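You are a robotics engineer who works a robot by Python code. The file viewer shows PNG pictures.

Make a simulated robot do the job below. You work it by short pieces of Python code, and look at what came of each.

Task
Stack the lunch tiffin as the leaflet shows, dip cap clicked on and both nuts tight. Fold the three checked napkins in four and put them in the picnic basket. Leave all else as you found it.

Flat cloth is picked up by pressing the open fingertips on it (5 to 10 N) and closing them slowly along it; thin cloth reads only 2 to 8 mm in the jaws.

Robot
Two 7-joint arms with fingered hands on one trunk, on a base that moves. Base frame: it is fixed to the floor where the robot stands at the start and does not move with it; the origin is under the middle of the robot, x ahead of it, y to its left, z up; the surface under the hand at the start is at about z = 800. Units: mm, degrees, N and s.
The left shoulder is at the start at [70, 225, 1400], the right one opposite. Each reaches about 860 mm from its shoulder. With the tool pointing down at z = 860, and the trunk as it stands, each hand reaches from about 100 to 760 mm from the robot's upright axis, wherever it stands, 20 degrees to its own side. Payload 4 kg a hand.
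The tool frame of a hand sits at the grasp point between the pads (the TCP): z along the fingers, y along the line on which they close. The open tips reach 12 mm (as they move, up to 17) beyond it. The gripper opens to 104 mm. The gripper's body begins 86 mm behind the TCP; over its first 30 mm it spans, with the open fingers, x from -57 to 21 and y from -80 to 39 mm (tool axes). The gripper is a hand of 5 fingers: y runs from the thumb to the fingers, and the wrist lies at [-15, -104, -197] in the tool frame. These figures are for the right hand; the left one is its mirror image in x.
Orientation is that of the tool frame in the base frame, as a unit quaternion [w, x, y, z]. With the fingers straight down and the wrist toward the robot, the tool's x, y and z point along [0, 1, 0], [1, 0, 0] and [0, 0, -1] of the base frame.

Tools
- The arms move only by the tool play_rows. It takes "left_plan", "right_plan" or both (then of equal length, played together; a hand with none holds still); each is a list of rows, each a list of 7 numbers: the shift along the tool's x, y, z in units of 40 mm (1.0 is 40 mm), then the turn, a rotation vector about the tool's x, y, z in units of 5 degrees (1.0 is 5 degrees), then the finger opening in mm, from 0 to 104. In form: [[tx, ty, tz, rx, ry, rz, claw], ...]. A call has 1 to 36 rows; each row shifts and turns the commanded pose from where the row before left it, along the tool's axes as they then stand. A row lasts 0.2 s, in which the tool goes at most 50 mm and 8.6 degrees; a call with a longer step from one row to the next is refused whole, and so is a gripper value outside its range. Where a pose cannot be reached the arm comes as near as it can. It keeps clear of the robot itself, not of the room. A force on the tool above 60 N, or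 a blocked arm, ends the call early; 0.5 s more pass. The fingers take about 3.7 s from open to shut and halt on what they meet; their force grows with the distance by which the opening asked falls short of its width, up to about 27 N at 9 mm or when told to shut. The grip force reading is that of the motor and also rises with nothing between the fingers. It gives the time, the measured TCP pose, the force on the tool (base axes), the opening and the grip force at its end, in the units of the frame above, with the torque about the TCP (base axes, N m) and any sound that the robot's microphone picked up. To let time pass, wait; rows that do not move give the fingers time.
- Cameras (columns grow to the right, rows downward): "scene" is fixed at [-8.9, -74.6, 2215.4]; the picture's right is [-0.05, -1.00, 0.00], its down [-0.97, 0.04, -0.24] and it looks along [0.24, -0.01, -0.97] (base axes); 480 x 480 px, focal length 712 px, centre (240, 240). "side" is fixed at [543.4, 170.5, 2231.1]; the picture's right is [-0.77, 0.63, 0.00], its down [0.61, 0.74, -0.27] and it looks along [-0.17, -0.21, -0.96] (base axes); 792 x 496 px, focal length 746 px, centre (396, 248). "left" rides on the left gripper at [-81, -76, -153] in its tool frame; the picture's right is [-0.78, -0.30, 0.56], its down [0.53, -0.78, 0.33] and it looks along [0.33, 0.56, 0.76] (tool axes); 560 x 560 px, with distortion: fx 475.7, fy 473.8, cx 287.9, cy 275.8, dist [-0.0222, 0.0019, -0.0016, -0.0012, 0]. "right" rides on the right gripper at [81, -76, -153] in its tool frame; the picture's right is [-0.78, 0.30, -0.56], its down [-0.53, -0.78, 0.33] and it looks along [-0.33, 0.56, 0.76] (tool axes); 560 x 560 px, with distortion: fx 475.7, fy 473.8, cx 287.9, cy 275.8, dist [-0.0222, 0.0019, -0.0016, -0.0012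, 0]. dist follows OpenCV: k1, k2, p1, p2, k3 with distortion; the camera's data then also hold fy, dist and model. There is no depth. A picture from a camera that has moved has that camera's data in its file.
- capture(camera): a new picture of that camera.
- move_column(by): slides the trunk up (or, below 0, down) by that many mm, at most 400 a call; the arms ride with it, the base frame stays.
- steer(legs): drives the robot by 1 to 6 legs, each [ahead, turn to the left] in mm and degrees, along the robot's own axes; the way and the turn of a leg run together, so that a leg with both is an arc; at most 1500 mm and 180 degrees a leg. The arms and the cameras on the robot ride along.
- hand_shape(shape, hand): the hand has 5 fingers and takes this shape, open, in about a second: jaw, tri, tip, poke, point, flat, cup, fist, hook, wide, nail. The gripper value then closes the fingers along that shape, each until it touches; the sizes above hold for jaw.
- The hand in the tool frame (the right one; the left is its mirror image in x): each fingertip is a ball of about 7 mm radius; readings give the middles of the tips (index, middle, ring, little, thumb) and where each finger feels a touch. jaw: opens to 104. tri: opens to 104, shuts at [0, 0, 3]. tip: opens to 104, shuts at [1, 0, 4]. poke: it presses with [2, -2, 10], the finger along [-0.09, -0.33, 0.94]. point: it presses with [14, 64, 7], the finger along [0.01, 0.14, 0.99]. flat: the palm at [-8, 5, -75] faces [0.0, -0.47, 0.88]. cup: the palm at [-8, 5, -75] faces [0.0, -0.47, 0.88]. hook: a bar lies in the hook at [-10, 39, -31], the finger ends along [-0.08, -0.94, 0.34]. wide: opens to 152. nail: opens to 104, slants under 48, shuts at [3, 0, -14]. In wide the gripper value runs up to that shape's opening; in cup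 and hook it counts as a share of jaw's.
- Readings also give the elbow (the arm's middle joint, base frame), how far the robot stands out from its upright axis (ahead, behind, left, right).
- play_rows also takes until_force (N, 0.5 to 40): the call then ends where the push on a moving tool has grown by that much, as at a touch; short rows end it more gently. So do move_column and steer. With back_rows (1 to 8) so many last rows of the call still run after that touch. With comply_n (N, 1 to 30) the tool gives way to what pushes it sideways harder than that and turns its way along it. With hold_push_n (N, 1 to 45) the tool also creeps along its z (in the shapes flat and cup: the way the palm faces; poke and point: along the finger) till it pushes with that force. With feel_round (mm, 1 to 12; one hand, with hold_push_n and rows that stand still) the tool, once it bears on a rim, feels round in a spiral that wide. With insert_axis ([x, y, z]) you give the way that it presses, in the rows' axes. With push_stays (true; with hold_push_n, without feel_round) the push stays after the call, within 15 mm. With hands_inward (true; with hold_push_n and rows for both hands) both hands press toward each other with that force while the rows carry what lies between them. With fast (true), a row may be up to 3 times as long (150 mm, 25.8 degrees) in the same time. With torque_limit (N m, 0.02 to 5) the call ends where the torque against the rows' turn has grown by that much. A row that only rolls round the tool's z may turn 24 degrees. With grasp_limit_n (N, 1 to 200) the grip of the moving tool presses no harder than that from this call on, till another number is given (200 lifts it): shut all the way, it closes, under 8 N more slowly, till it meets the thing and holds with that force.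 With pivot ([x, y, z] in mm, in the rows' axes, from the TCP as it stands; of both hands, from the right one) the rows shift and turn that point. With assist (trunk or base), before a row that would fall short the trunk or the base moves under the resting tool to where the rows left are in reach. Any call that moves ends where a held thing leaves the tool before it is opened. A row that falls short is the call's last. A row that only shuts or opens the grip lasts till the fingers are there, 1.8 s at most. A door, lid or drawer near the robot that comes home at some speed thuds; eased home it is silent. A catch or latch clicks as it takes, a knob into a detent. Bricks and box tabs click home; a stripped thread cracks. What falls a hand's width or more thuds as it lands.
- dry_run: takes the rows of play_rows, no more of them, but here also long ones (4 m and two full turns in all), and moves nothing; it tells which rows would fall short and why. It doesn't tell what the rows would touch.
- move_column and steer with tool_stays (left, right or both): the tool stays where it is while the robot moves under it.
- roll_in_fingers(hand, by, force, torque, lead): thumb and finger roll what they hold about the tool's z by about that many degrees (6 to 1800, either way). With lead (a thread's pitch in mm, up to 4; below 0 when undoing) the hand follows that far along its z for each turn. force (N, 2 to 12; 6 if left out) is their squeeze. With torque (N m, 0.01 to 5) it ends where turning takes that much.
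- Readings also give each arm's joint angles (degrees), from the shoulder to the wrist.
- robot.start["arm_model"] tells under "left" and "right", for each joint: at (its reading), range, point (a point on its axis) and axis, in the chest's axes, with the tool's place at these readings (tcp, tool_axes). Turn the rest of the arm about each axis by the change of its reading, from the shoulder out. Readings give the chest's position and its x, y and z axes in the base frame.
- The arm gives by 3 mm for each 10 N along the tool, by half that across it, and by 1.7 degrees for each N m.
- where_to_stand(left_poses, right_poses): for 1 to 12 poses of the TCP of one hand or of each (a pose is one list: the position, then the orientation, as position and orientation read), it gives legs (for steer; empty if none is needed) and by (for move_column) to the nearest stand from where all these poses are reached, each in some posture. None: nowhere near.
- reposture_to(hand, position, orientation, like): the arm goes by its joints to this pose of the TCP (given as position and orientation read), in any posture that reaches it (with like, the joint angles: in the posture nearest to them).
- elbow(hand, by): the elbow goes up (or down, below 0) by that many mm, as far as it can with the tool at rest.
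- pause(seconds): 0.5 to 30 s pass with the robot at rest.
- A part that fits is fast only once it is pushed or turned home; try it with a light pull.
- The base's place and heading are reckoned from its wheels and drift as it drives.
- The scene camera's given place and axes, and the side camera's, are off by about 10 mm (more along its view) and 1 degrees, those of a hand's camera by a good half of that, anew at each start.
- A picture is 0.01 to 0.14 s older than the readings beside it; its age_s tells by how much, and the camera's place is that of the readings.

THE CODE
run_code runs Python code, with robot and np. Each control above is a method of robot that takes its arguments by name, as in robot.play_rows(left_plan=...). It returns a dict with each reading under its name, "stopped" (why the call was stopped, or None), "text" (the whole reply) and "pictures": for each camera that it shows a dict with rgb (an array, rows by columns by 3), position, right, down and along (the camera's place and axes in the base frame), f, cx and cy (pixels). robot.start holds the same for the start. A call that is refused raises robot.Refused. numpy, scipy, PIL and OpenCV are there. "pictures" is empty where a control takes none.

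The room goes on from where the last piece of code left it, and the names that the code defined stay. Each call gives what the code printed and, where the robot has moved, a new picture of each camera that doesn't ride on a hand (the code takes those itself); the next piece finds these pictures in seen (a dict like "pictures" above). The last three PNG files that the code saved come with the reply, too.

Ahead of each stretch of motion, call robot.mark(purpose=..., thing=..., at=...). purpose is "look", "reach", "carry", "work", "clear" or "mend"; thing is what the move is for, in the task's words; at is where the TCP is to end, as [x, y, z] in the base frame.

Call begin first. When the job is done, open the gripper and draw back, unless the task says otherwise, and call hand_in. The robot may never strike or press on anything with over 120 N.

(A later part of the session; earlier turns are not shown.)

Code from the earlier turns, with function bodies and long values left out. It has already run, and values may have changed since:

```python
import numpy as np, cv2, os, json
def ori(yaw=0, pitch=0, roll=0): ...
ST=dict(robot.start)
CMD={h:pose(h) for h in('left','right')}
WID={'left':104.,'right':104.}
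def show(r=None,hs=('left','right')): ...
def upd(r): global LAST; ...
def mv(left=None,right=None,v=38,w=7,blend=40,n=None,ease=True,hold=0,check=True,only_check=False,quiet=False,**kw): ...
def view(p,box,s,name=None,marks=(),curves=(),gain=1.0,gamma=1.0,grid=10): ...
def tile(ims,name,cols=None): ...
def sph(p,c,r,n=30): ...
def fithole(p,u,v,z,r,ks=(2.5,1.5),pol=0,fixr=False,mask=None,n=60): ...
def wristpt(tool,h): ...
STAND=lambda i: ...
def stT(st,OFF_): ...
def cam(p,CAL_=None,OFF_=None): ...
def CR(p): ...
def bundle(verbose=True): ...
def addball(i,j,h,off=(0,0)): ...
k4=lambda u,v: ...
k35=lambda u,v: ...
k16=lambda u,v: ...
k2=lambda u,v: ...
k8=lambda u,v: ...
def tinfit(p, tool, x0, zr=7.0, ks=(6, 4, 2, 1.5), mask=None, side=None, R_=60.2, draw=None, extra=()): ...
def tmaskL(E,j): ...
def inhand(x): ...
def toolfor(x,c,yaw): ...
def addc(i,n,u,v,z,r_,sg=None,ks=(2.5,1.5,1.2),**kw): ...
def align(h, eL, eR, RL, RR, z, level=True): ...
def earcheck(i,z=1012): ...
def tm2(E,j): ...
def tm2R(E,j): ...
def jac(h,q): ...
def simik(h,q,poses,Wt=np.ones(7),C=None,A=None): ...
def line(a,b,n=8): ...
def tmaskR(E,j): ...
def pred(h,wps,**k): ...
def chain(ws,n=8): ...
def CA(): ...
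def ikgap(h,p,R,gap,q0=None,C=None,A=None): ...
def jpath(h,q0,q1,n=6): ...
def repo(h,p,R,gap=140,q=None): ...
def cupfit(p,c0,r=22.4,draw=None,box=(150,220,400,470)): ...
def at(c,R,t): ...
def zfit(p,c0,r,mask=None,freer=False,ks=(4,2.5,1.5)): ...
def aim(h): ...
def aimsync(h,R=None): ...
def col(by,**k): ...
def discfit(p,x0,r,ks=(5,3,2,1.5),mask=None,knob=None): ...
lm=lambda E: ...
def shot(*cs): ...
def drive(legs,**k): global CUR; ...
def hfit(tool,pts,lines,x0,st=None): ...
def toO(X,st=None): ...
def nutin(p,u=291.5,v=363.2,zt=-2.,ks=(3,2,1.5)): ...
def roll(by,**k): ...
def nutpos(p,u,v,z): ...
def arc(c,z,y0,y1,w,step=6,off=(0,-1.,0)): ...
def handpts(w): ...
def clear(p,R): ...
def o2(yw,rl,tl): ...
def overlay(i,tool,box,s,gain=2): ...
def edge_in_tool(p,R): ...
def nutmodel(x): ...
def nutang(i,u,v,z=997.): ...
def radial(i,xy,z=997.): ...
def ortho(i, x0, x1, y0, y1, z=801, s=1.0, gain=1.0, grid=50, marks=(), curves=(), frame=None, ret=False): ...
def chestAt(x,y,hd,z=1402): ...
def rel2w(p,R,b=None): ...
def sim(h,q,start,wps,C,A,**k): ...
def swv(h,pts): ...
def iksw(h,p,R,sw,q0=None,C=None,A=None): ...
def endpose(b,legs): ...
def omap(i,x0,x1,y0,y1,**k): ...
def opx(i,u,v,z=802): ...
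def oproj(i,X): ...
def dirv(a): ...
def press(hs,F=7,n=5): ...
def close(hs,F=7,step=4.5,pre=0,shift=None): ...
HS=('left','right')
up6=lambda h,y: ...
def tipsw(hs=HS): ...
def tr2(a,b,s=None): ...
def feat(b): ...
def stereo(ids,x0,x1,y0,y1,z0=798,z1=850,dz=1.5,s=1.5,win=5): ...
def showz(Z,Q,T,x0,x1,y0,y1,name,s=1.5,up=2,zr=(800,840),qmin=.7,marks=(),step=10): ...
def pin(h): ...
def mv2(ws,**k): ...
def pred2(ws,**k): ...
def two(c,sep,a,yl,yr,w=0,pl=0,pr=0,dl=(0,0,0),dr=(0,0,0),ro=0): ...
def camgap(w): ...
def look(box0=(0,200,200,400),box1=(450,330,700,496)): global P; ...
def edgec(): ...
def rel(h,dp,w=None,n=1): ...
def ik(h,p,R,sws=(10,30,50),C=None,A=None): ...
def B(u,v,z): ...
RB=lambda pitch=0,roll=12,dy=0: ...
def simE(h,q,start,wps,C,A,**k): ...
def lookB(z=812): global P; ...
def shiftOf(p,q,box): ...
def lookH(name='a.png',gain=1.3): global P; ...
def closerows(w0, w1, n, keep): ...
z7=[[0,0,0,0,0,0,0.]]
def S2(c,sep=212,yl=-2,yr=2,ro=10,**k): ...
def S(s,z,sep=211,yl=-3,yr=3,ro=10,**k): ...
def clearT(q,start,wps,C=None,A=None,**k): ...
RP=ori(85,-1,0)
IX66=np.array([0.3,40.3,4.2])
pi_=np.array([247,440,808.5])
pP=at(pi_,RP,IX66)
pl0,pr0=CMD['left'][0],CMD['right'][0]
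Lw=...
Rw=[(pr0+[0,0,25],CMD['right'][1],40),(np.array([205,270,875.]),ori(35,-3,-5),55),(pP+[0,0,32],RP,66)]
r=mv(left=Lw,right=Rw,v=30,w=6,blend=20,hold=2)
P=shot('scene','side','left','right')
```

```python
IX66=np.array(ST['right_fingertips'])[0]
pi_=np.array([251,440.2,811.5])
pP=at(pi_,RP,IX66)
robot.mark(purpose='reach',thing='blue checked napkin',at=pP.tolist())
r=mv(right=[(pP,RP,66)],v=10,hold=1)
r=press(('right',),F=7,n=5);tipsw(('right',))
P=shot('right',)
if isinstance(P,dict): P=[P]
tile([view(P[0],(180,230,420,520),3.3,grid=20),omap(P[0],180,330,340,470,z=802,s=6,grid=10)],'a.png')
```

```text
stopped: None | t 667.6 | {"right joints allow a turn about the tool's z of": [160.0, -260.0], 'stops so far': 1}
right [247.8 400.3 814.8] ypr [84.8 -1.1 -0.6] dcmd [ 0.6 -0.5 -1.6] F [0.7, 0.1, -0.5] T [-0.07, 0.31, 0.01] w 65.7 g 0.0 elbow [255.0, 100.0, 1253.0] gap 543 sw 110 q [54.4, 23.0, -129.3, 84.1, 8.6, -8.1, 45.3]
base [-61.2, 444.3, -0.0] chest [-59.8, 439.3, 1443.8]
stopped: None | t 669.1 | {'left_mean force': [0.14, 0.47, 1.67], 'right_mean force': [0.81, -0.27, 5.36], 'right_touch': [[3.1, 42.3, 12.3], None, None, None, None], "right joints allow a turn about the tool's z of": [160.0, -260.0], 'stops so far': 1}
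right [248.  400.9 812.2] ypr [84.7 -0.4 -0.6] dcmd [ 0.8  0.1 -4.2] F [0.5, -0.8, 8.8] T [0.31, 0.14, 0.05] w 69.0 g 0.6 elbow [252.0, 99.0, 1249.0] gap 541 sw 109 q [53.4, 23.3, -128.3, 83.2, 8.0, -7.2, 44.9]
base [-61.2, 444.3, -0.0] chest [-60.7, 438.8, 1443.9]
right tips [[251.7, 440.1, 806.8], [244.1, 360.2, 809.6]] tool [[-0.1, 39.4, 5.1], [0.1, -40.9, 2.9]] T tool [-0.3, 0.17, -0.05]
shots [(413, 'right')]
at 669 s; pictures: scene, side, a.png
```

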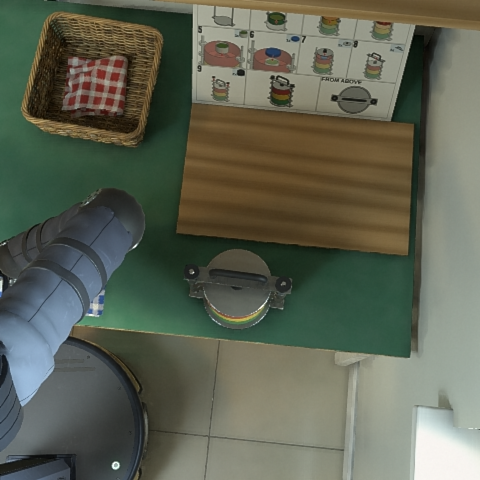

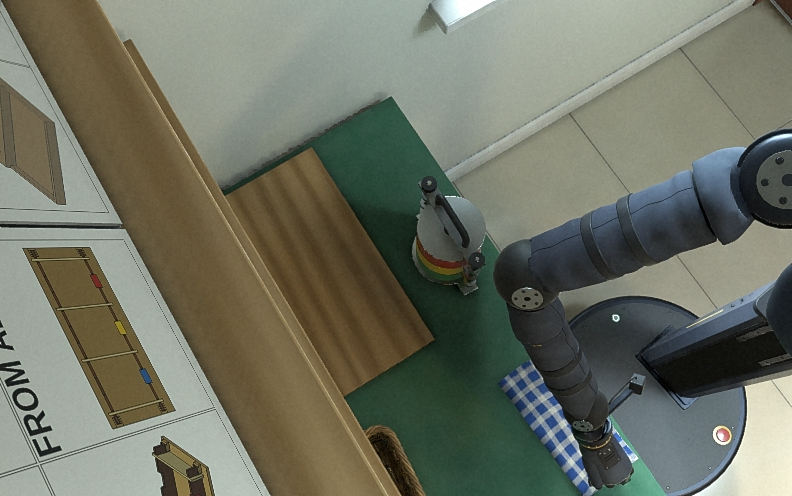

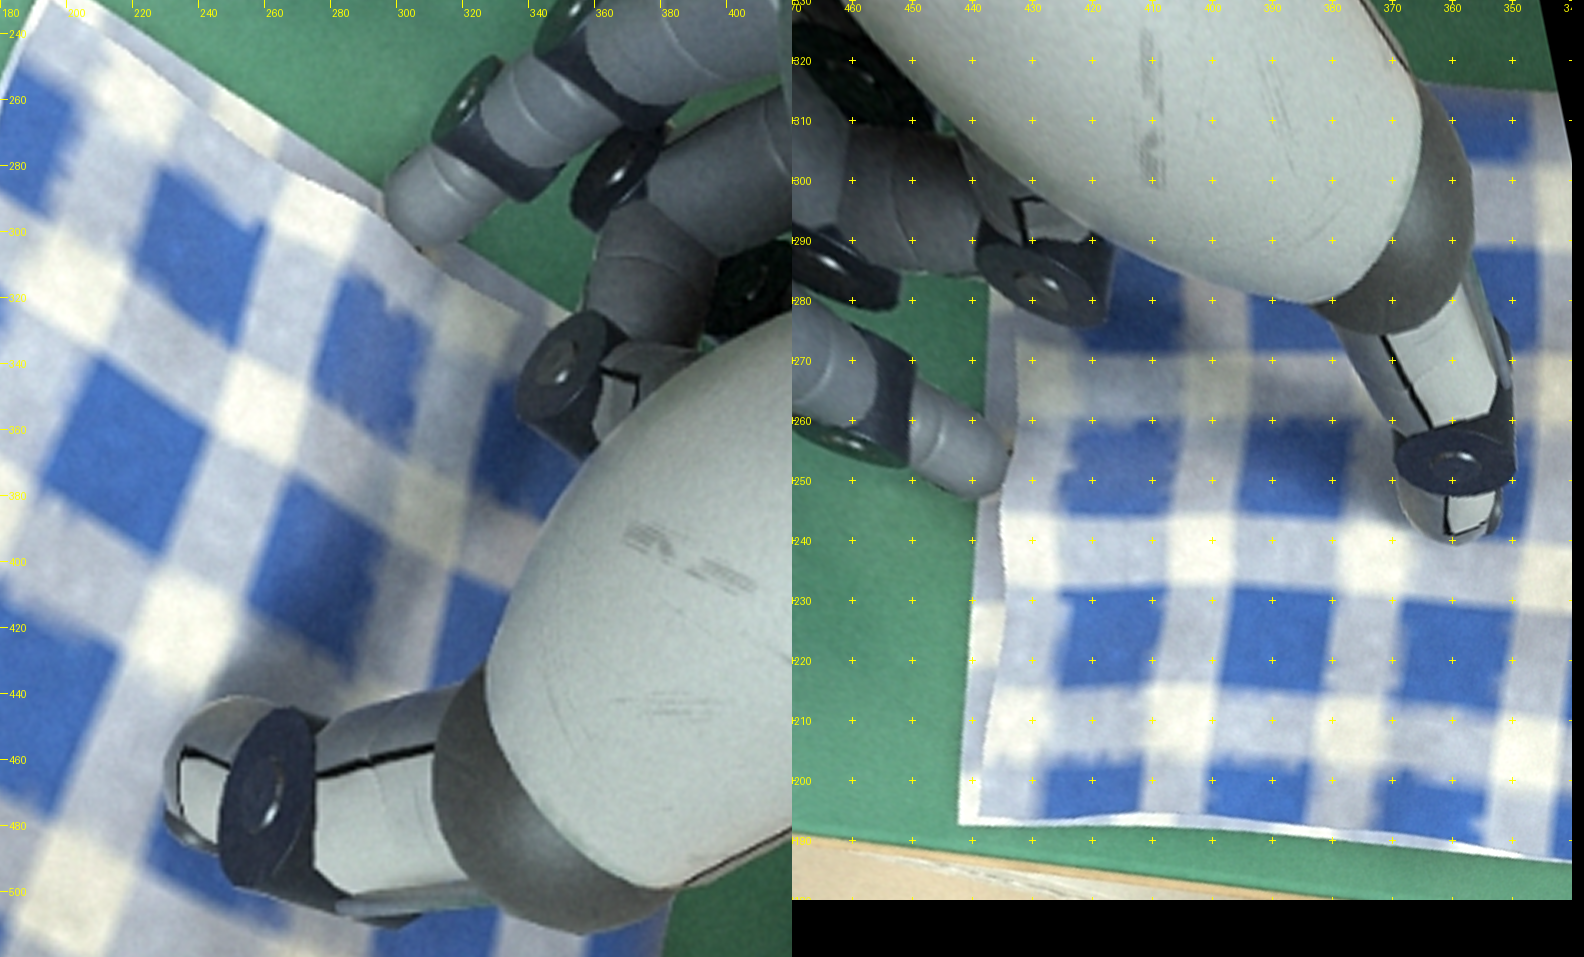

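```python
robot.mark(purpose='reach',thing='blue checked napkin',at=[245,378,812])
r=upd(robot.play_rows(right_plan=closerows(66,38,8,-0.8),hold_push_n=8));WID['right']=38;show(r,('right',));tipsw(('right',))
def lookR(box=(150,230,420,520),m=(170,330,320,470),z=802):
    global P
    p=shot('right');p=p[0] if isinstance(p,list) else p;P=[p]
    tile([view(p,box,3,grid=20),omap(p,*m,z=z,s=5.5,grid=10)],'a.png')
lookR()
```

```text
stopped: None | t 671.2 | {"right joints allow a turn about the tool's z of": [160.0, -260.0], 'stops so far': 1}
right [246.6 389.1 809.2] ypr [84.8 -0.9 -0.6] dcmd [ -0.6 -11.7  -7.2] F [1.3, 1.7, -0.1] T [0.01, 0.18, 0.05] w 23.4 g 6.7 elbow [250.0, 93.0, 1251.0] gap 535 sw 111 q [53.3, 24.4, -128.7, 83.5, 7.7, -6.9, 44.5]
base [-61.2, 444.3, -0.0] chest [-59.7, 439.1, 1443.7]
right tips [[245.6, 395.4, 808.8], [245.1, 381.0, 809.9]] tool [[1.6, 6.2, 0.3], [0.8, -8.2, -0.6]] T tool [0.01, 0.18, -0.05]
shots [(414, 'right')]
at 671 s; pictures: scene, side, a.png
```

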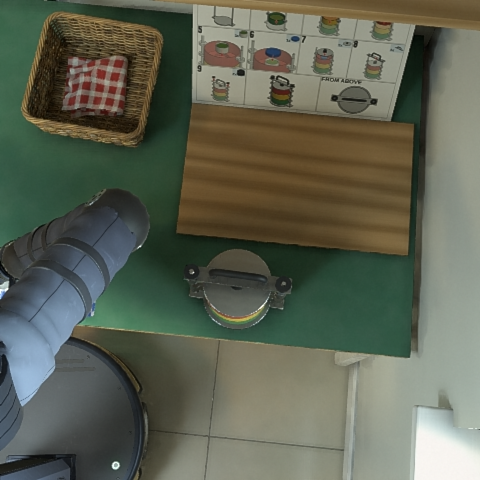

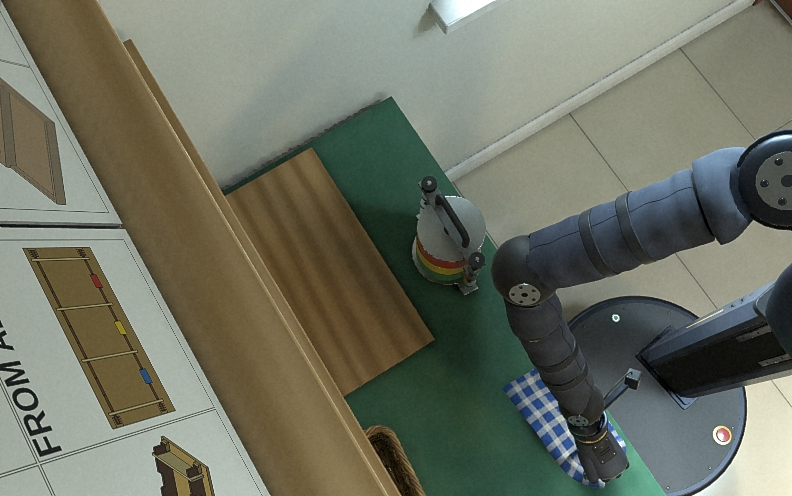

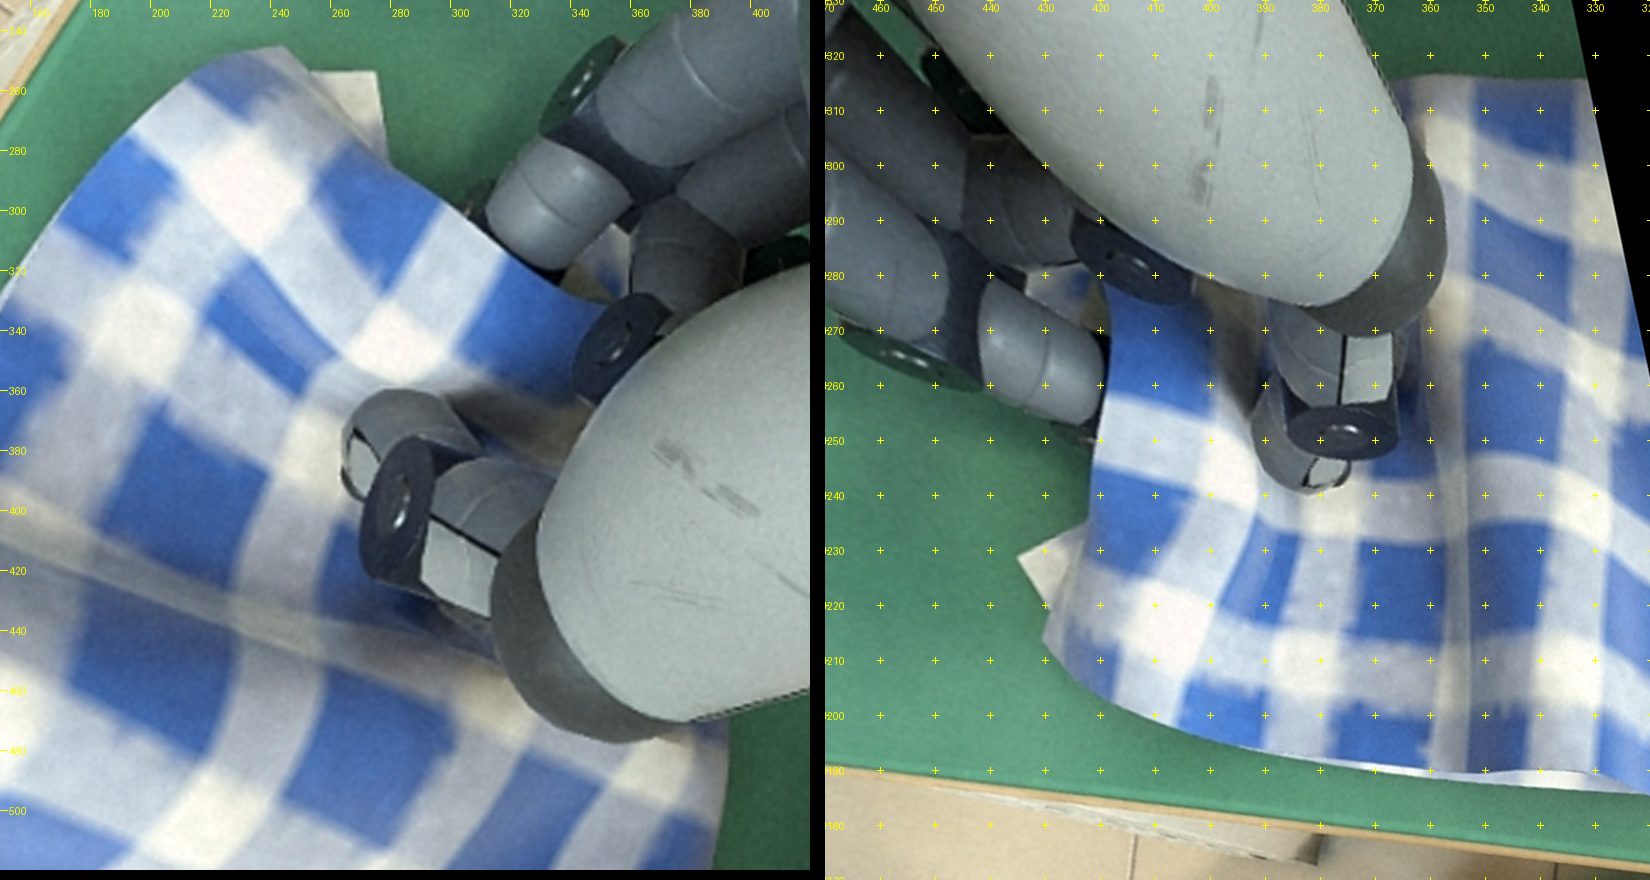

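```python
r=upd(robot.play_rows(right_plan=z7*3,grasp_limit_n=7));WID['right']=0
r=upd(robot.play_rows(right_plan=z7*2,grasp_limit_n=14));show(r,('right',));tipsw(('right',))
aimsync('right')
p0,R0=CMD['right']
robot.mark(purpose='carry',thing='blue checked napkin',at=(p0+[0,-8,45]).tolist())
r=mv(right=[(p0+[0,-8,45],R0,0)],v=9)
tipsw(('right',))
P=shot('side','right','left')
tile([view(P[0],(480,350,680,496),4,grid=20,gain=1.2),view(P[1],(0,0,560,560),1.5,grid=50)],'a.png')
```

```text
stopped: None | t 672.9 | {'left_mean force': [0.81, 0.29, 1.9], 'right_mean force': [0.35, 1.81, 3.88], 'right_touch': [[3.8, 8.0, 10.8], None, None, None, None], "right joints allow a turn about the tool's z of": [160.0, -260.0], 'stops so far': 1}
right [246.2 390.2 811.2] ypr [84.8 -0.9 -0.6] dcmd [ -1.  -10.6  -5.2] F [0.4, 2.2, 3.5] T [0.05, 0.03, 0.08] w 8.7 g 13.9 elbow [250.0, 93.0, 1252.0] gap 535 sw 111 q [53.6, 24.4, -128.8, 83.8, 7.8, -7.0, 44.6]
base [-61.2, 444.3, -0.0] chest [-60.3, 439.8, 1443.9]
right tips [[245.8, 397.2, 808.7], [244.9, 383.3, 810.1]] tool [[1.0, 7.0, 2.4], [0.7, -7.0, 1.2]] T tool [-0.05, 0.03, -0.08]
stopped: None | t 674.6 | {"right joints allow a turn about the tool's z of": [190.0, -20.0], 'stops so far': 1}
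right [245.9 381.5 854.1] ypr [84.8 -1.1 -0.6] dcmd [-0.6  0.6  0.2] F [1.4, 2.0, -2.0] T [-0.12, 0.18, 0.02] w 8.9 g 13.7 elbow [262.0, 72.0, 1284.0] gap 516 sw 113 q [60.1, 28.2, -131.2, 94.3, 9.9, -11.1, 44.5]
base [-61.2, 444.3, -0.0] chest [-59.6, 439.3, 1443.8]
right tips [[243.4, 389.4, 851.0], [244.6, 374.6, 853.0]] tool [[3.2, 7.7, 3.0], [0.7, -7.0, 1.2]] T tool [0.14, 0.17, -0.02]
shots [(415, 'side'), (416, 'right'), (417, 'left')]
at 675 s; pictures: scene, side, a.png
```

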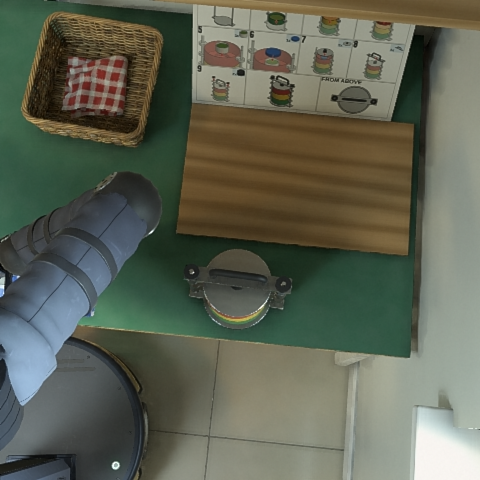

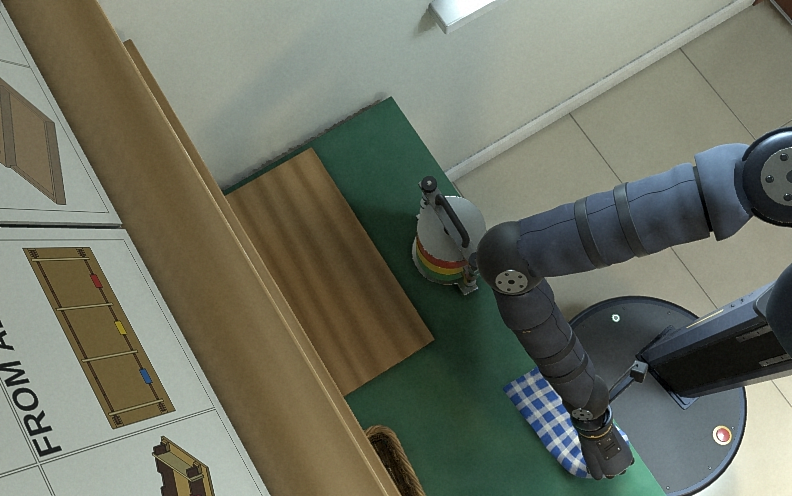

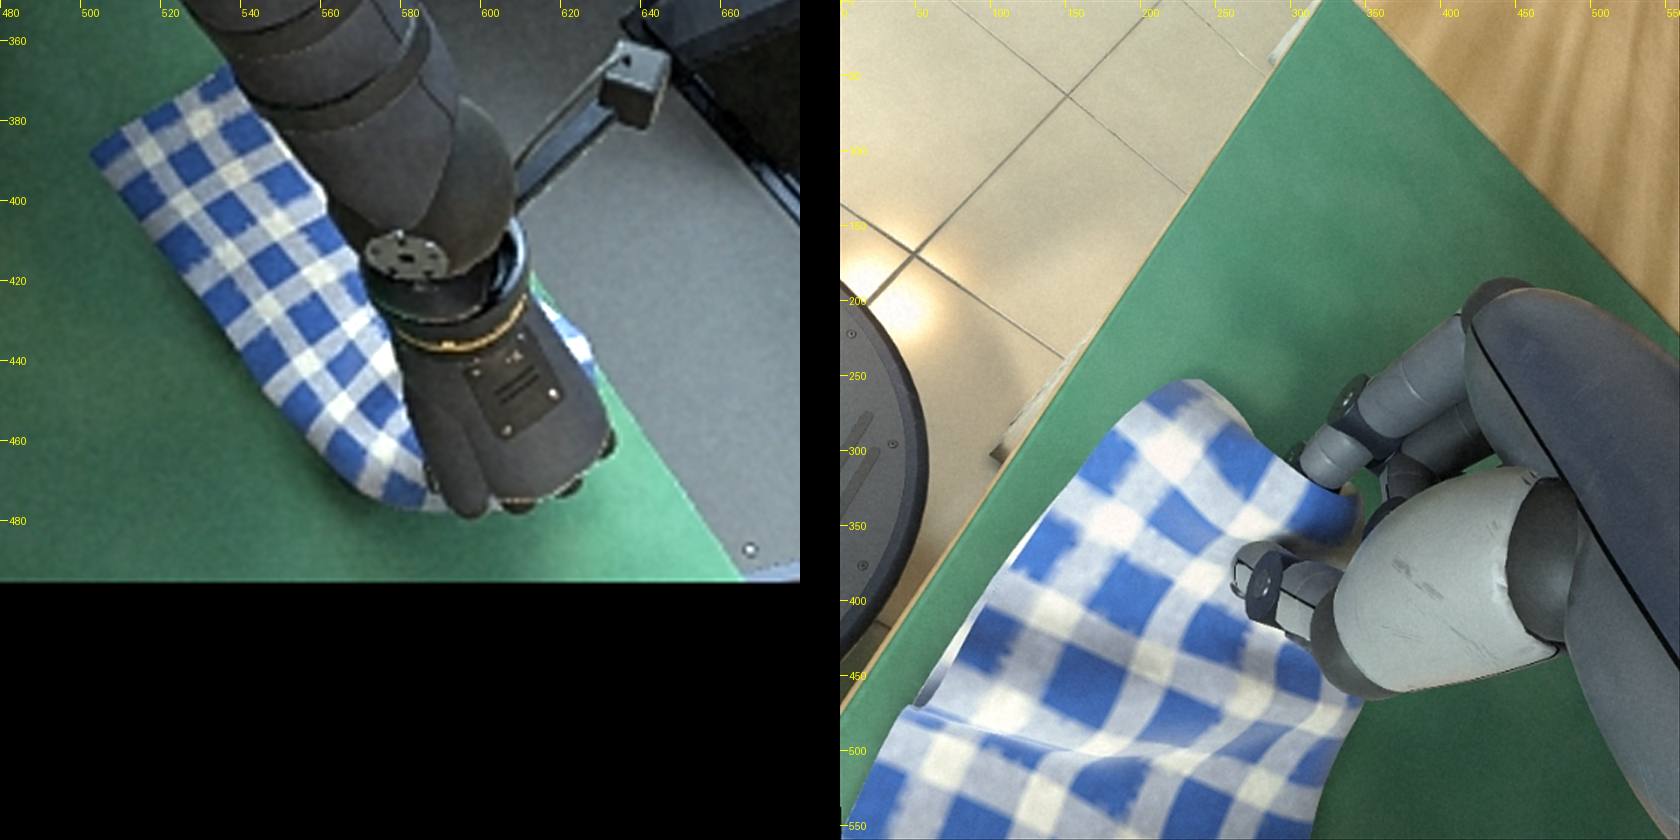

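```python
p0,R0=CMD['right']
W1=[(p0+[10,-35,70],ori(83,0,6),0),(np.array([300,320,990.]),RB(),0),(np.array([385,330,1028.]),RB(),0)]
clearT(ST['right_joint angles'],CMD['right'],W1,v=16)
robot.mark(purpose='carry',thing='blue checked napkin',at=[385,330,1028])
r=mv(right=W1,v=16,blend=40,hold=3)
P=shot('scene','side','right','left')
tile([view(P[0],(0,100,200,330),4,grid=20,gain=1.2),view(P[1],(430,330,680,496),4,grid=20,gain=1.2)],'a.png')
tile([view(P[2],(0,0,560,560),1.4,grid=50),view(P[3],(0,0,560,560),1.4,grid=50)],'b.png')
```

```text
tiffin clearance 152
stopped: None | t 678.9 | {'left_mean force': [1.01, 0.34, 2.01], 'right_mean force': [1.13, -1.19, -0.54], "right joints allow a turn about the tool's z of": [120.0, -10.0], 'stops so far': 1}
right [ 384.3  330.4 1028.9] ypr [78.3 -0.5 12.1] dcmd [-0.7  0.4  0.9] F [1.2, -1.2, -0.4] T [0.22, 0.13, 0.03] w 8.9 g 13.9 elbow [278.0, 21.0, 1443.0] gap 467 sw 124 q [93.1, 38.3, -138.1, 111.6, 24.7, -14.2, 40.1]
base [-61.2, 444.3, -0.0] chest [-59.7, 439.3, 1443.3]
shots [(418, 'scene'), (419, 'side'), (420, 'right'), (421, 'left')]
at 679 s; pictures: scene, side, a.png, b.png
```

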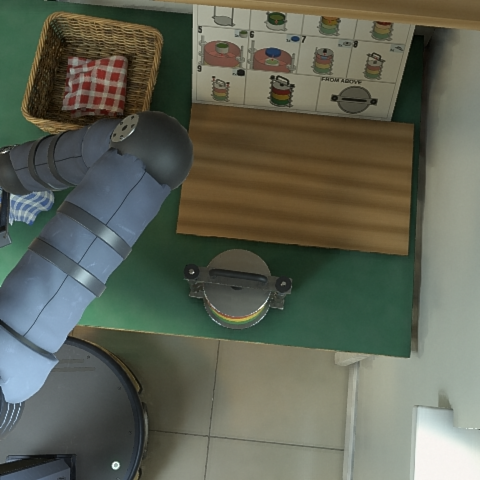

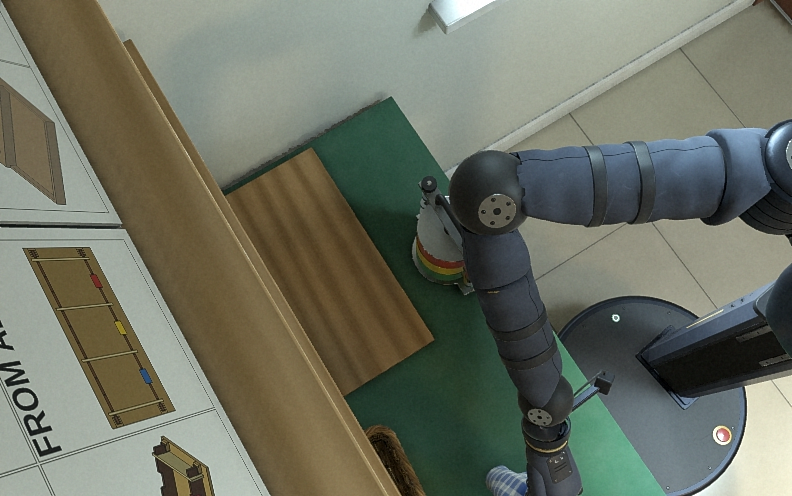

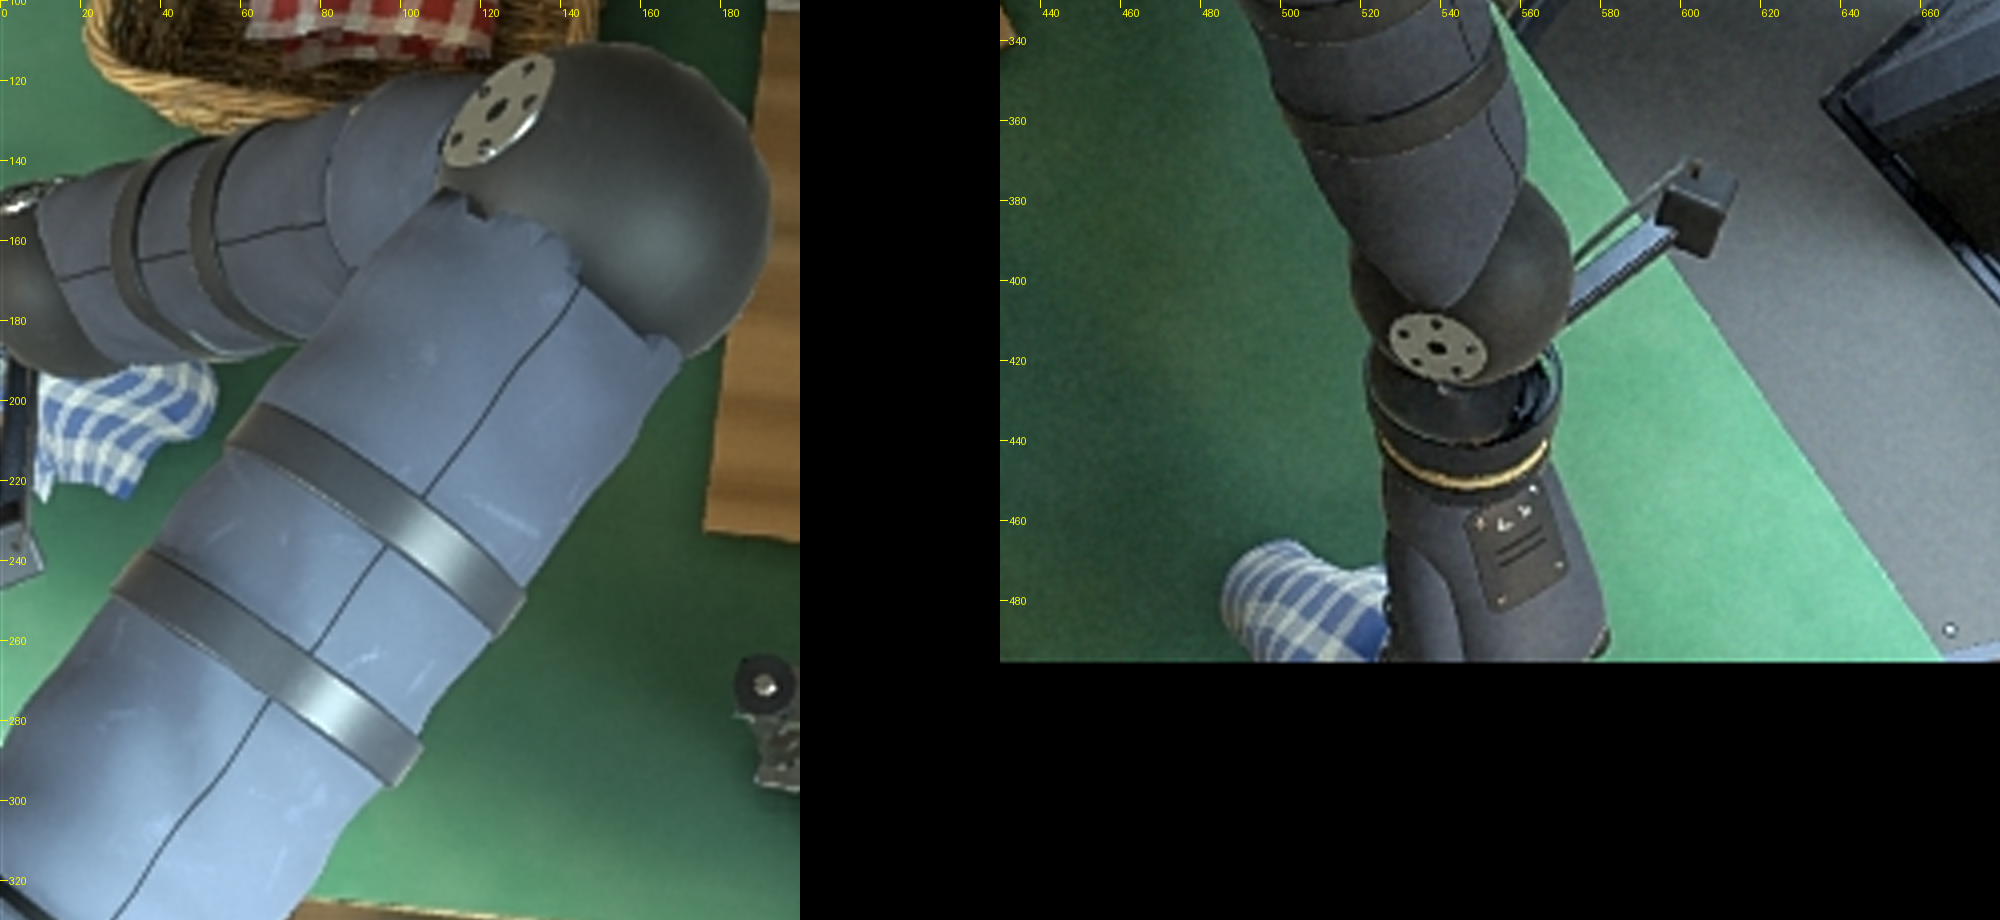

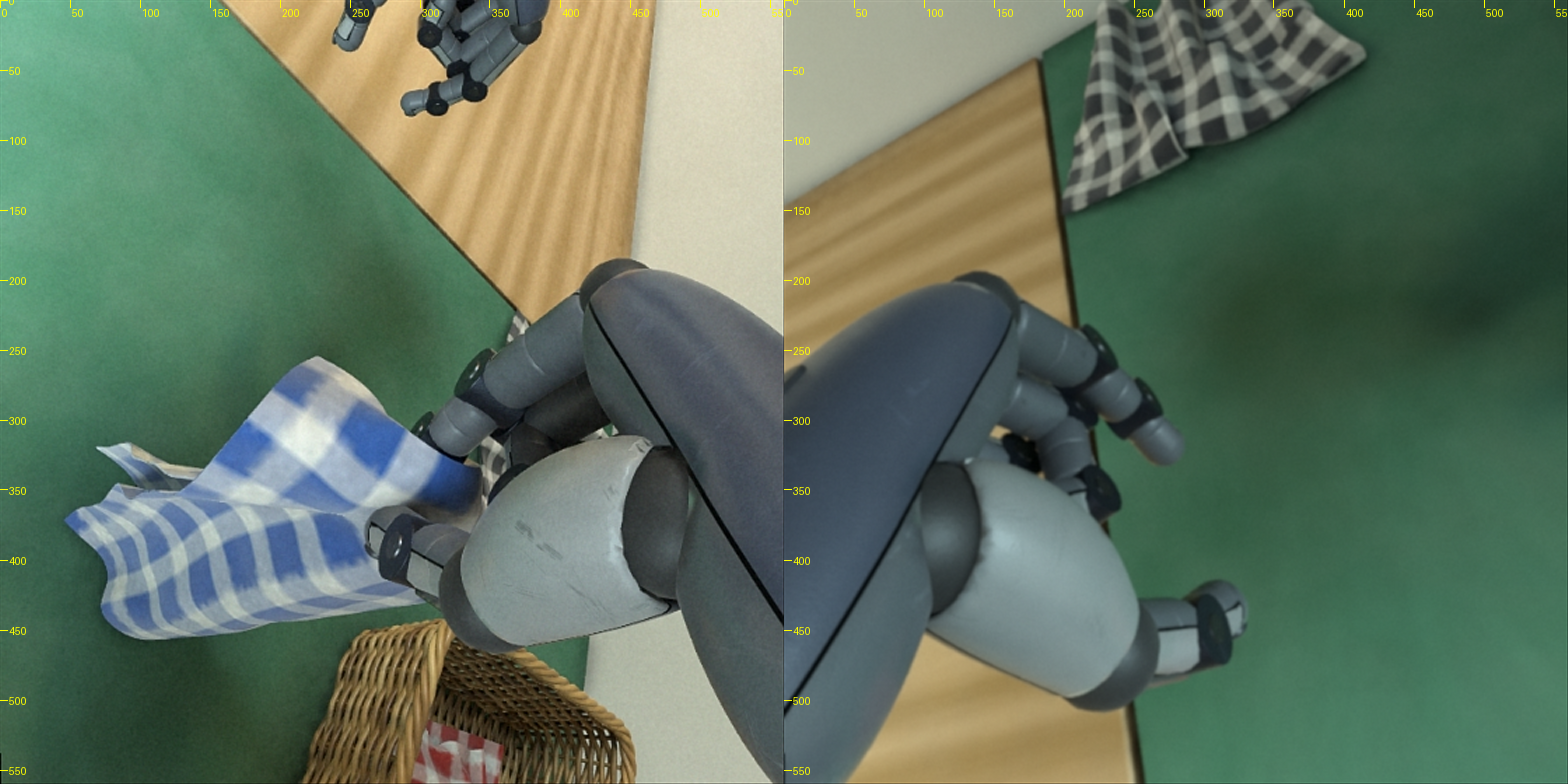

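```python
print(tr2((32,223),(47,372),[P[0]['id'],P[2]['id']]))
print(tr2((11,225),(69,319),[P[0]['id'],P[2]['id']]))
print(tr2((54,199),(85,450),[P[0]['id'],P[2]['id']]))
tile([view(P[2],(30,240,330,480),4,grid=20)],'a.png')
```

```text
([369.2, 334.8, 796.9], [0.5, 0.5])
([352.2, 360.9, 851.4], [1.2, 1.2])
([417.7, 290.9, 795.4], [1.1, 1.1])
at 679 s; pictures: a.png
```

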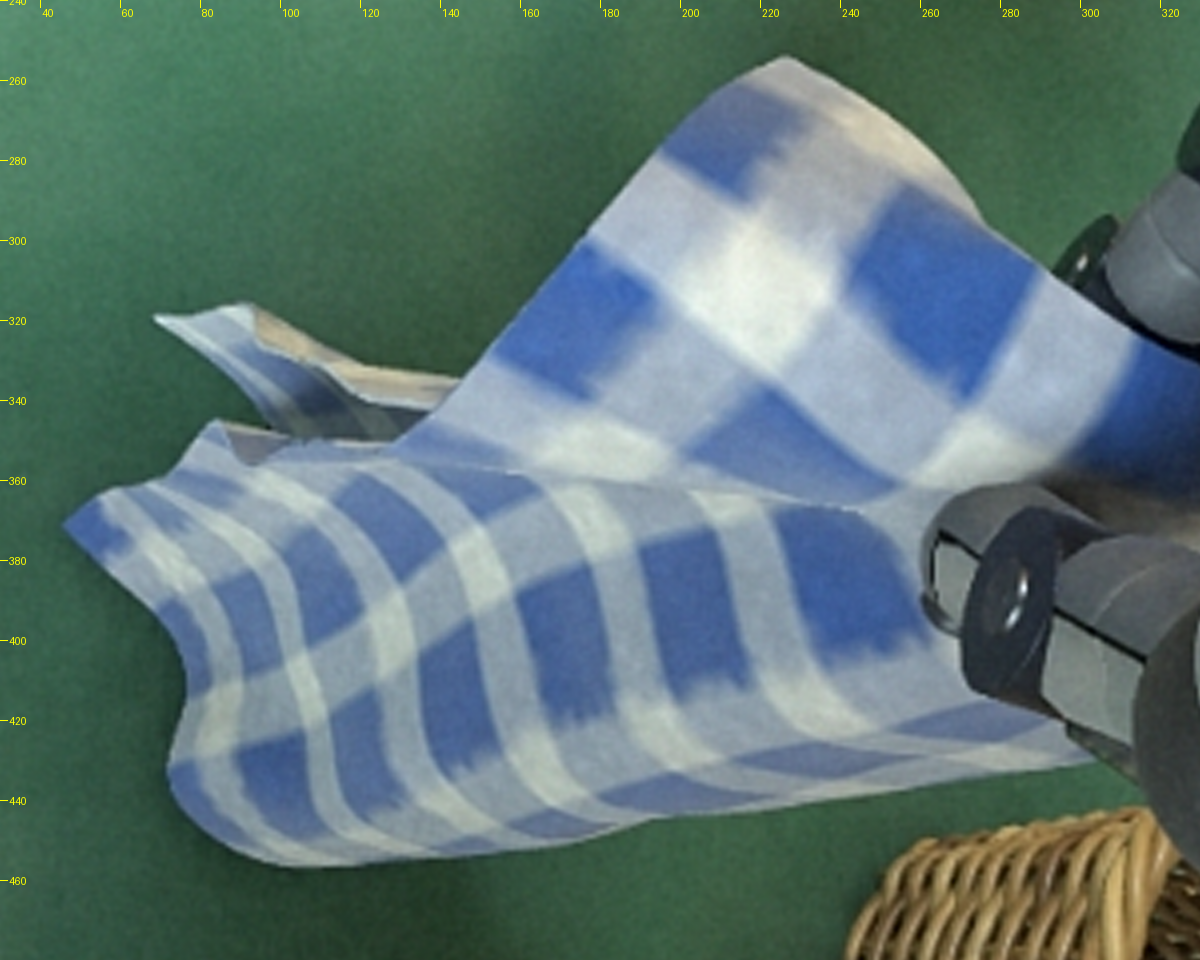

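```python
robot.mark(purpose='carry',thing='blue checked napkin',at=[385,330,1028])
r=upd(robot.move_column(by=-155,tool_stays='both'));show(r)
for h in HS: aimsync(h,CMD[h][1])
U=-8
W2=[(np.array([490,420,1032.]),RB(),0),(B(U,215,1022),RB(),0),(B(U,110,992),RB(),0),(B(U,10,912),RB(),0)]
W3=[(B(U+6,-72,920),RB(-4),0)]
C,A=CA()
q,st=simE('right',ST['right_joint angles'],CMD['right'],W2+W3,C,A,v=22)
mv(right=W2+W3,only_check=True,v=22)
```

```text
stopped: None | t 681.8 | {'stops so far': 1}
left [400.7 614.9 929.5] ypr [-0.1 -0.5  9.9] dcmd [ 0.7 -0.1 -0.5] F [0.1, 0.5, 2.2] T [0.0, 0.04, -0.25] w 41.2 g 0.1 elbow [118.0, 917.0, 1106.0] gap 1334 sw 68 q [27.4, 52.5, -51.4, 124.7, 25.9, -68.8, 64.8]
right [ 384.4  330.3 1029.1] ypr [78.3 -0.5 12.1] dcmd [-0.6  0.3  1.1] F [-1.6, 1.2, -1.3] T [-0.11, -0.21, -0.14] w 8.9 g 14.4 elbow [240.0, 23.0, 1431.0] gap 465 sw 131 q [125.4, 37.4, -147.1, 124.6, 72.8, -11.2, 10.6]
base [-61.2, 444.3, -0.0] chest [-59.7, 439.6, 1289.0]
right margin [ 37.  10. -43.  21.  71.  57.  94.] elbows [[246.0, 34.0, 1435.0], [270.0, 169.0, 1489.0], [280.0, 243.0, 1478.0], [297.0, 276.0, 1443.0], [318.0, 286.0, 1388.0], [336.0, 265.0, 1320.0], [338.0, 232.0, 1332.0], [340.0, 200.0, 1316.0], [338.0, 170.0, 1287.0], [333.0, 142.0, 1281.0]] [ 331.  133. 1280.]
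30 rows every row is in reach
right fingertips at the last pose, as now bent (base frame): [[627.0, 131.0, 917.0], [624.0, 126.0, 980.0], [639.0, 123.0, 990.0], [649.0, 119.0, 998.0], [625.0, 117.0, 921.0]]
at 682 s; pictures: scene, side
```

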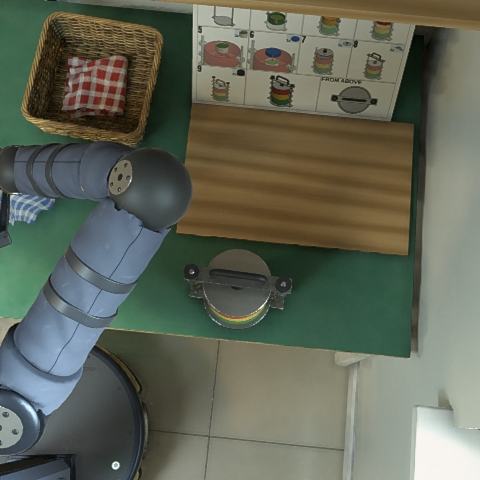

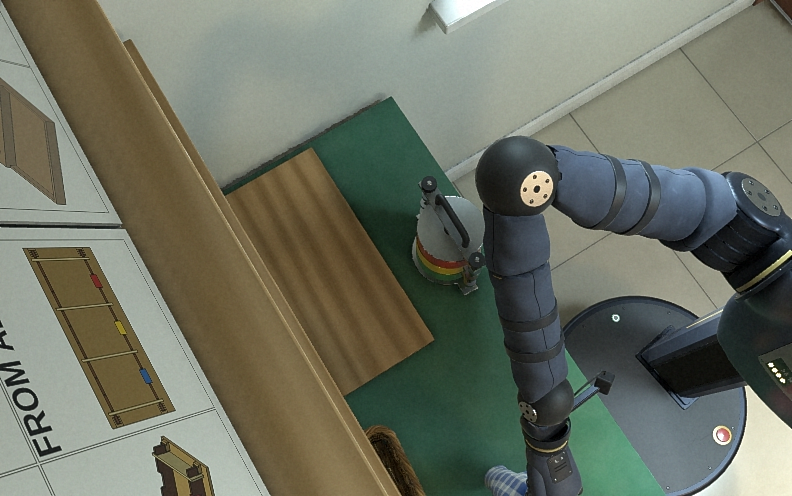

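```python
robot.mark(purpose='carry',thing='blue checked napkin',at=B(U,10,912).tolist())
r=mv(right=W2,v=22,blend=40,hold=2)
lookB()
```

```text
stopped: None | t 687.8 | {'left_mean force': [0.19, 1.09, 1.74], 'right_mean force': [0.15, 1.23, -2.33], "right joints allow a turn about the tool's z of": [30.0, -10.0], 'stops so far': 1}
right [639.1 205.3 912.8] ypr [78.4 -0.1 12.2] dcmd [ 0.9 -1.1  0.8] F [0.3, 1.4, -2.2] T [0.02, 0.05, 0.13] w 8.9 g 14.2 elbow [297.0, 74.0, 1204.0] gap 522 sw 95 q [73.5, 28.7, -92.4, 38.7, 126.9, -52.9, -90.1]
base [-61.2, 444.3, -0.0] chest [-59.7, 439.5, 1289.1]
shots [(422, 'scene'), (423, 'right')]
at 688 s; pictures: scene, side, a.png, b.png
```

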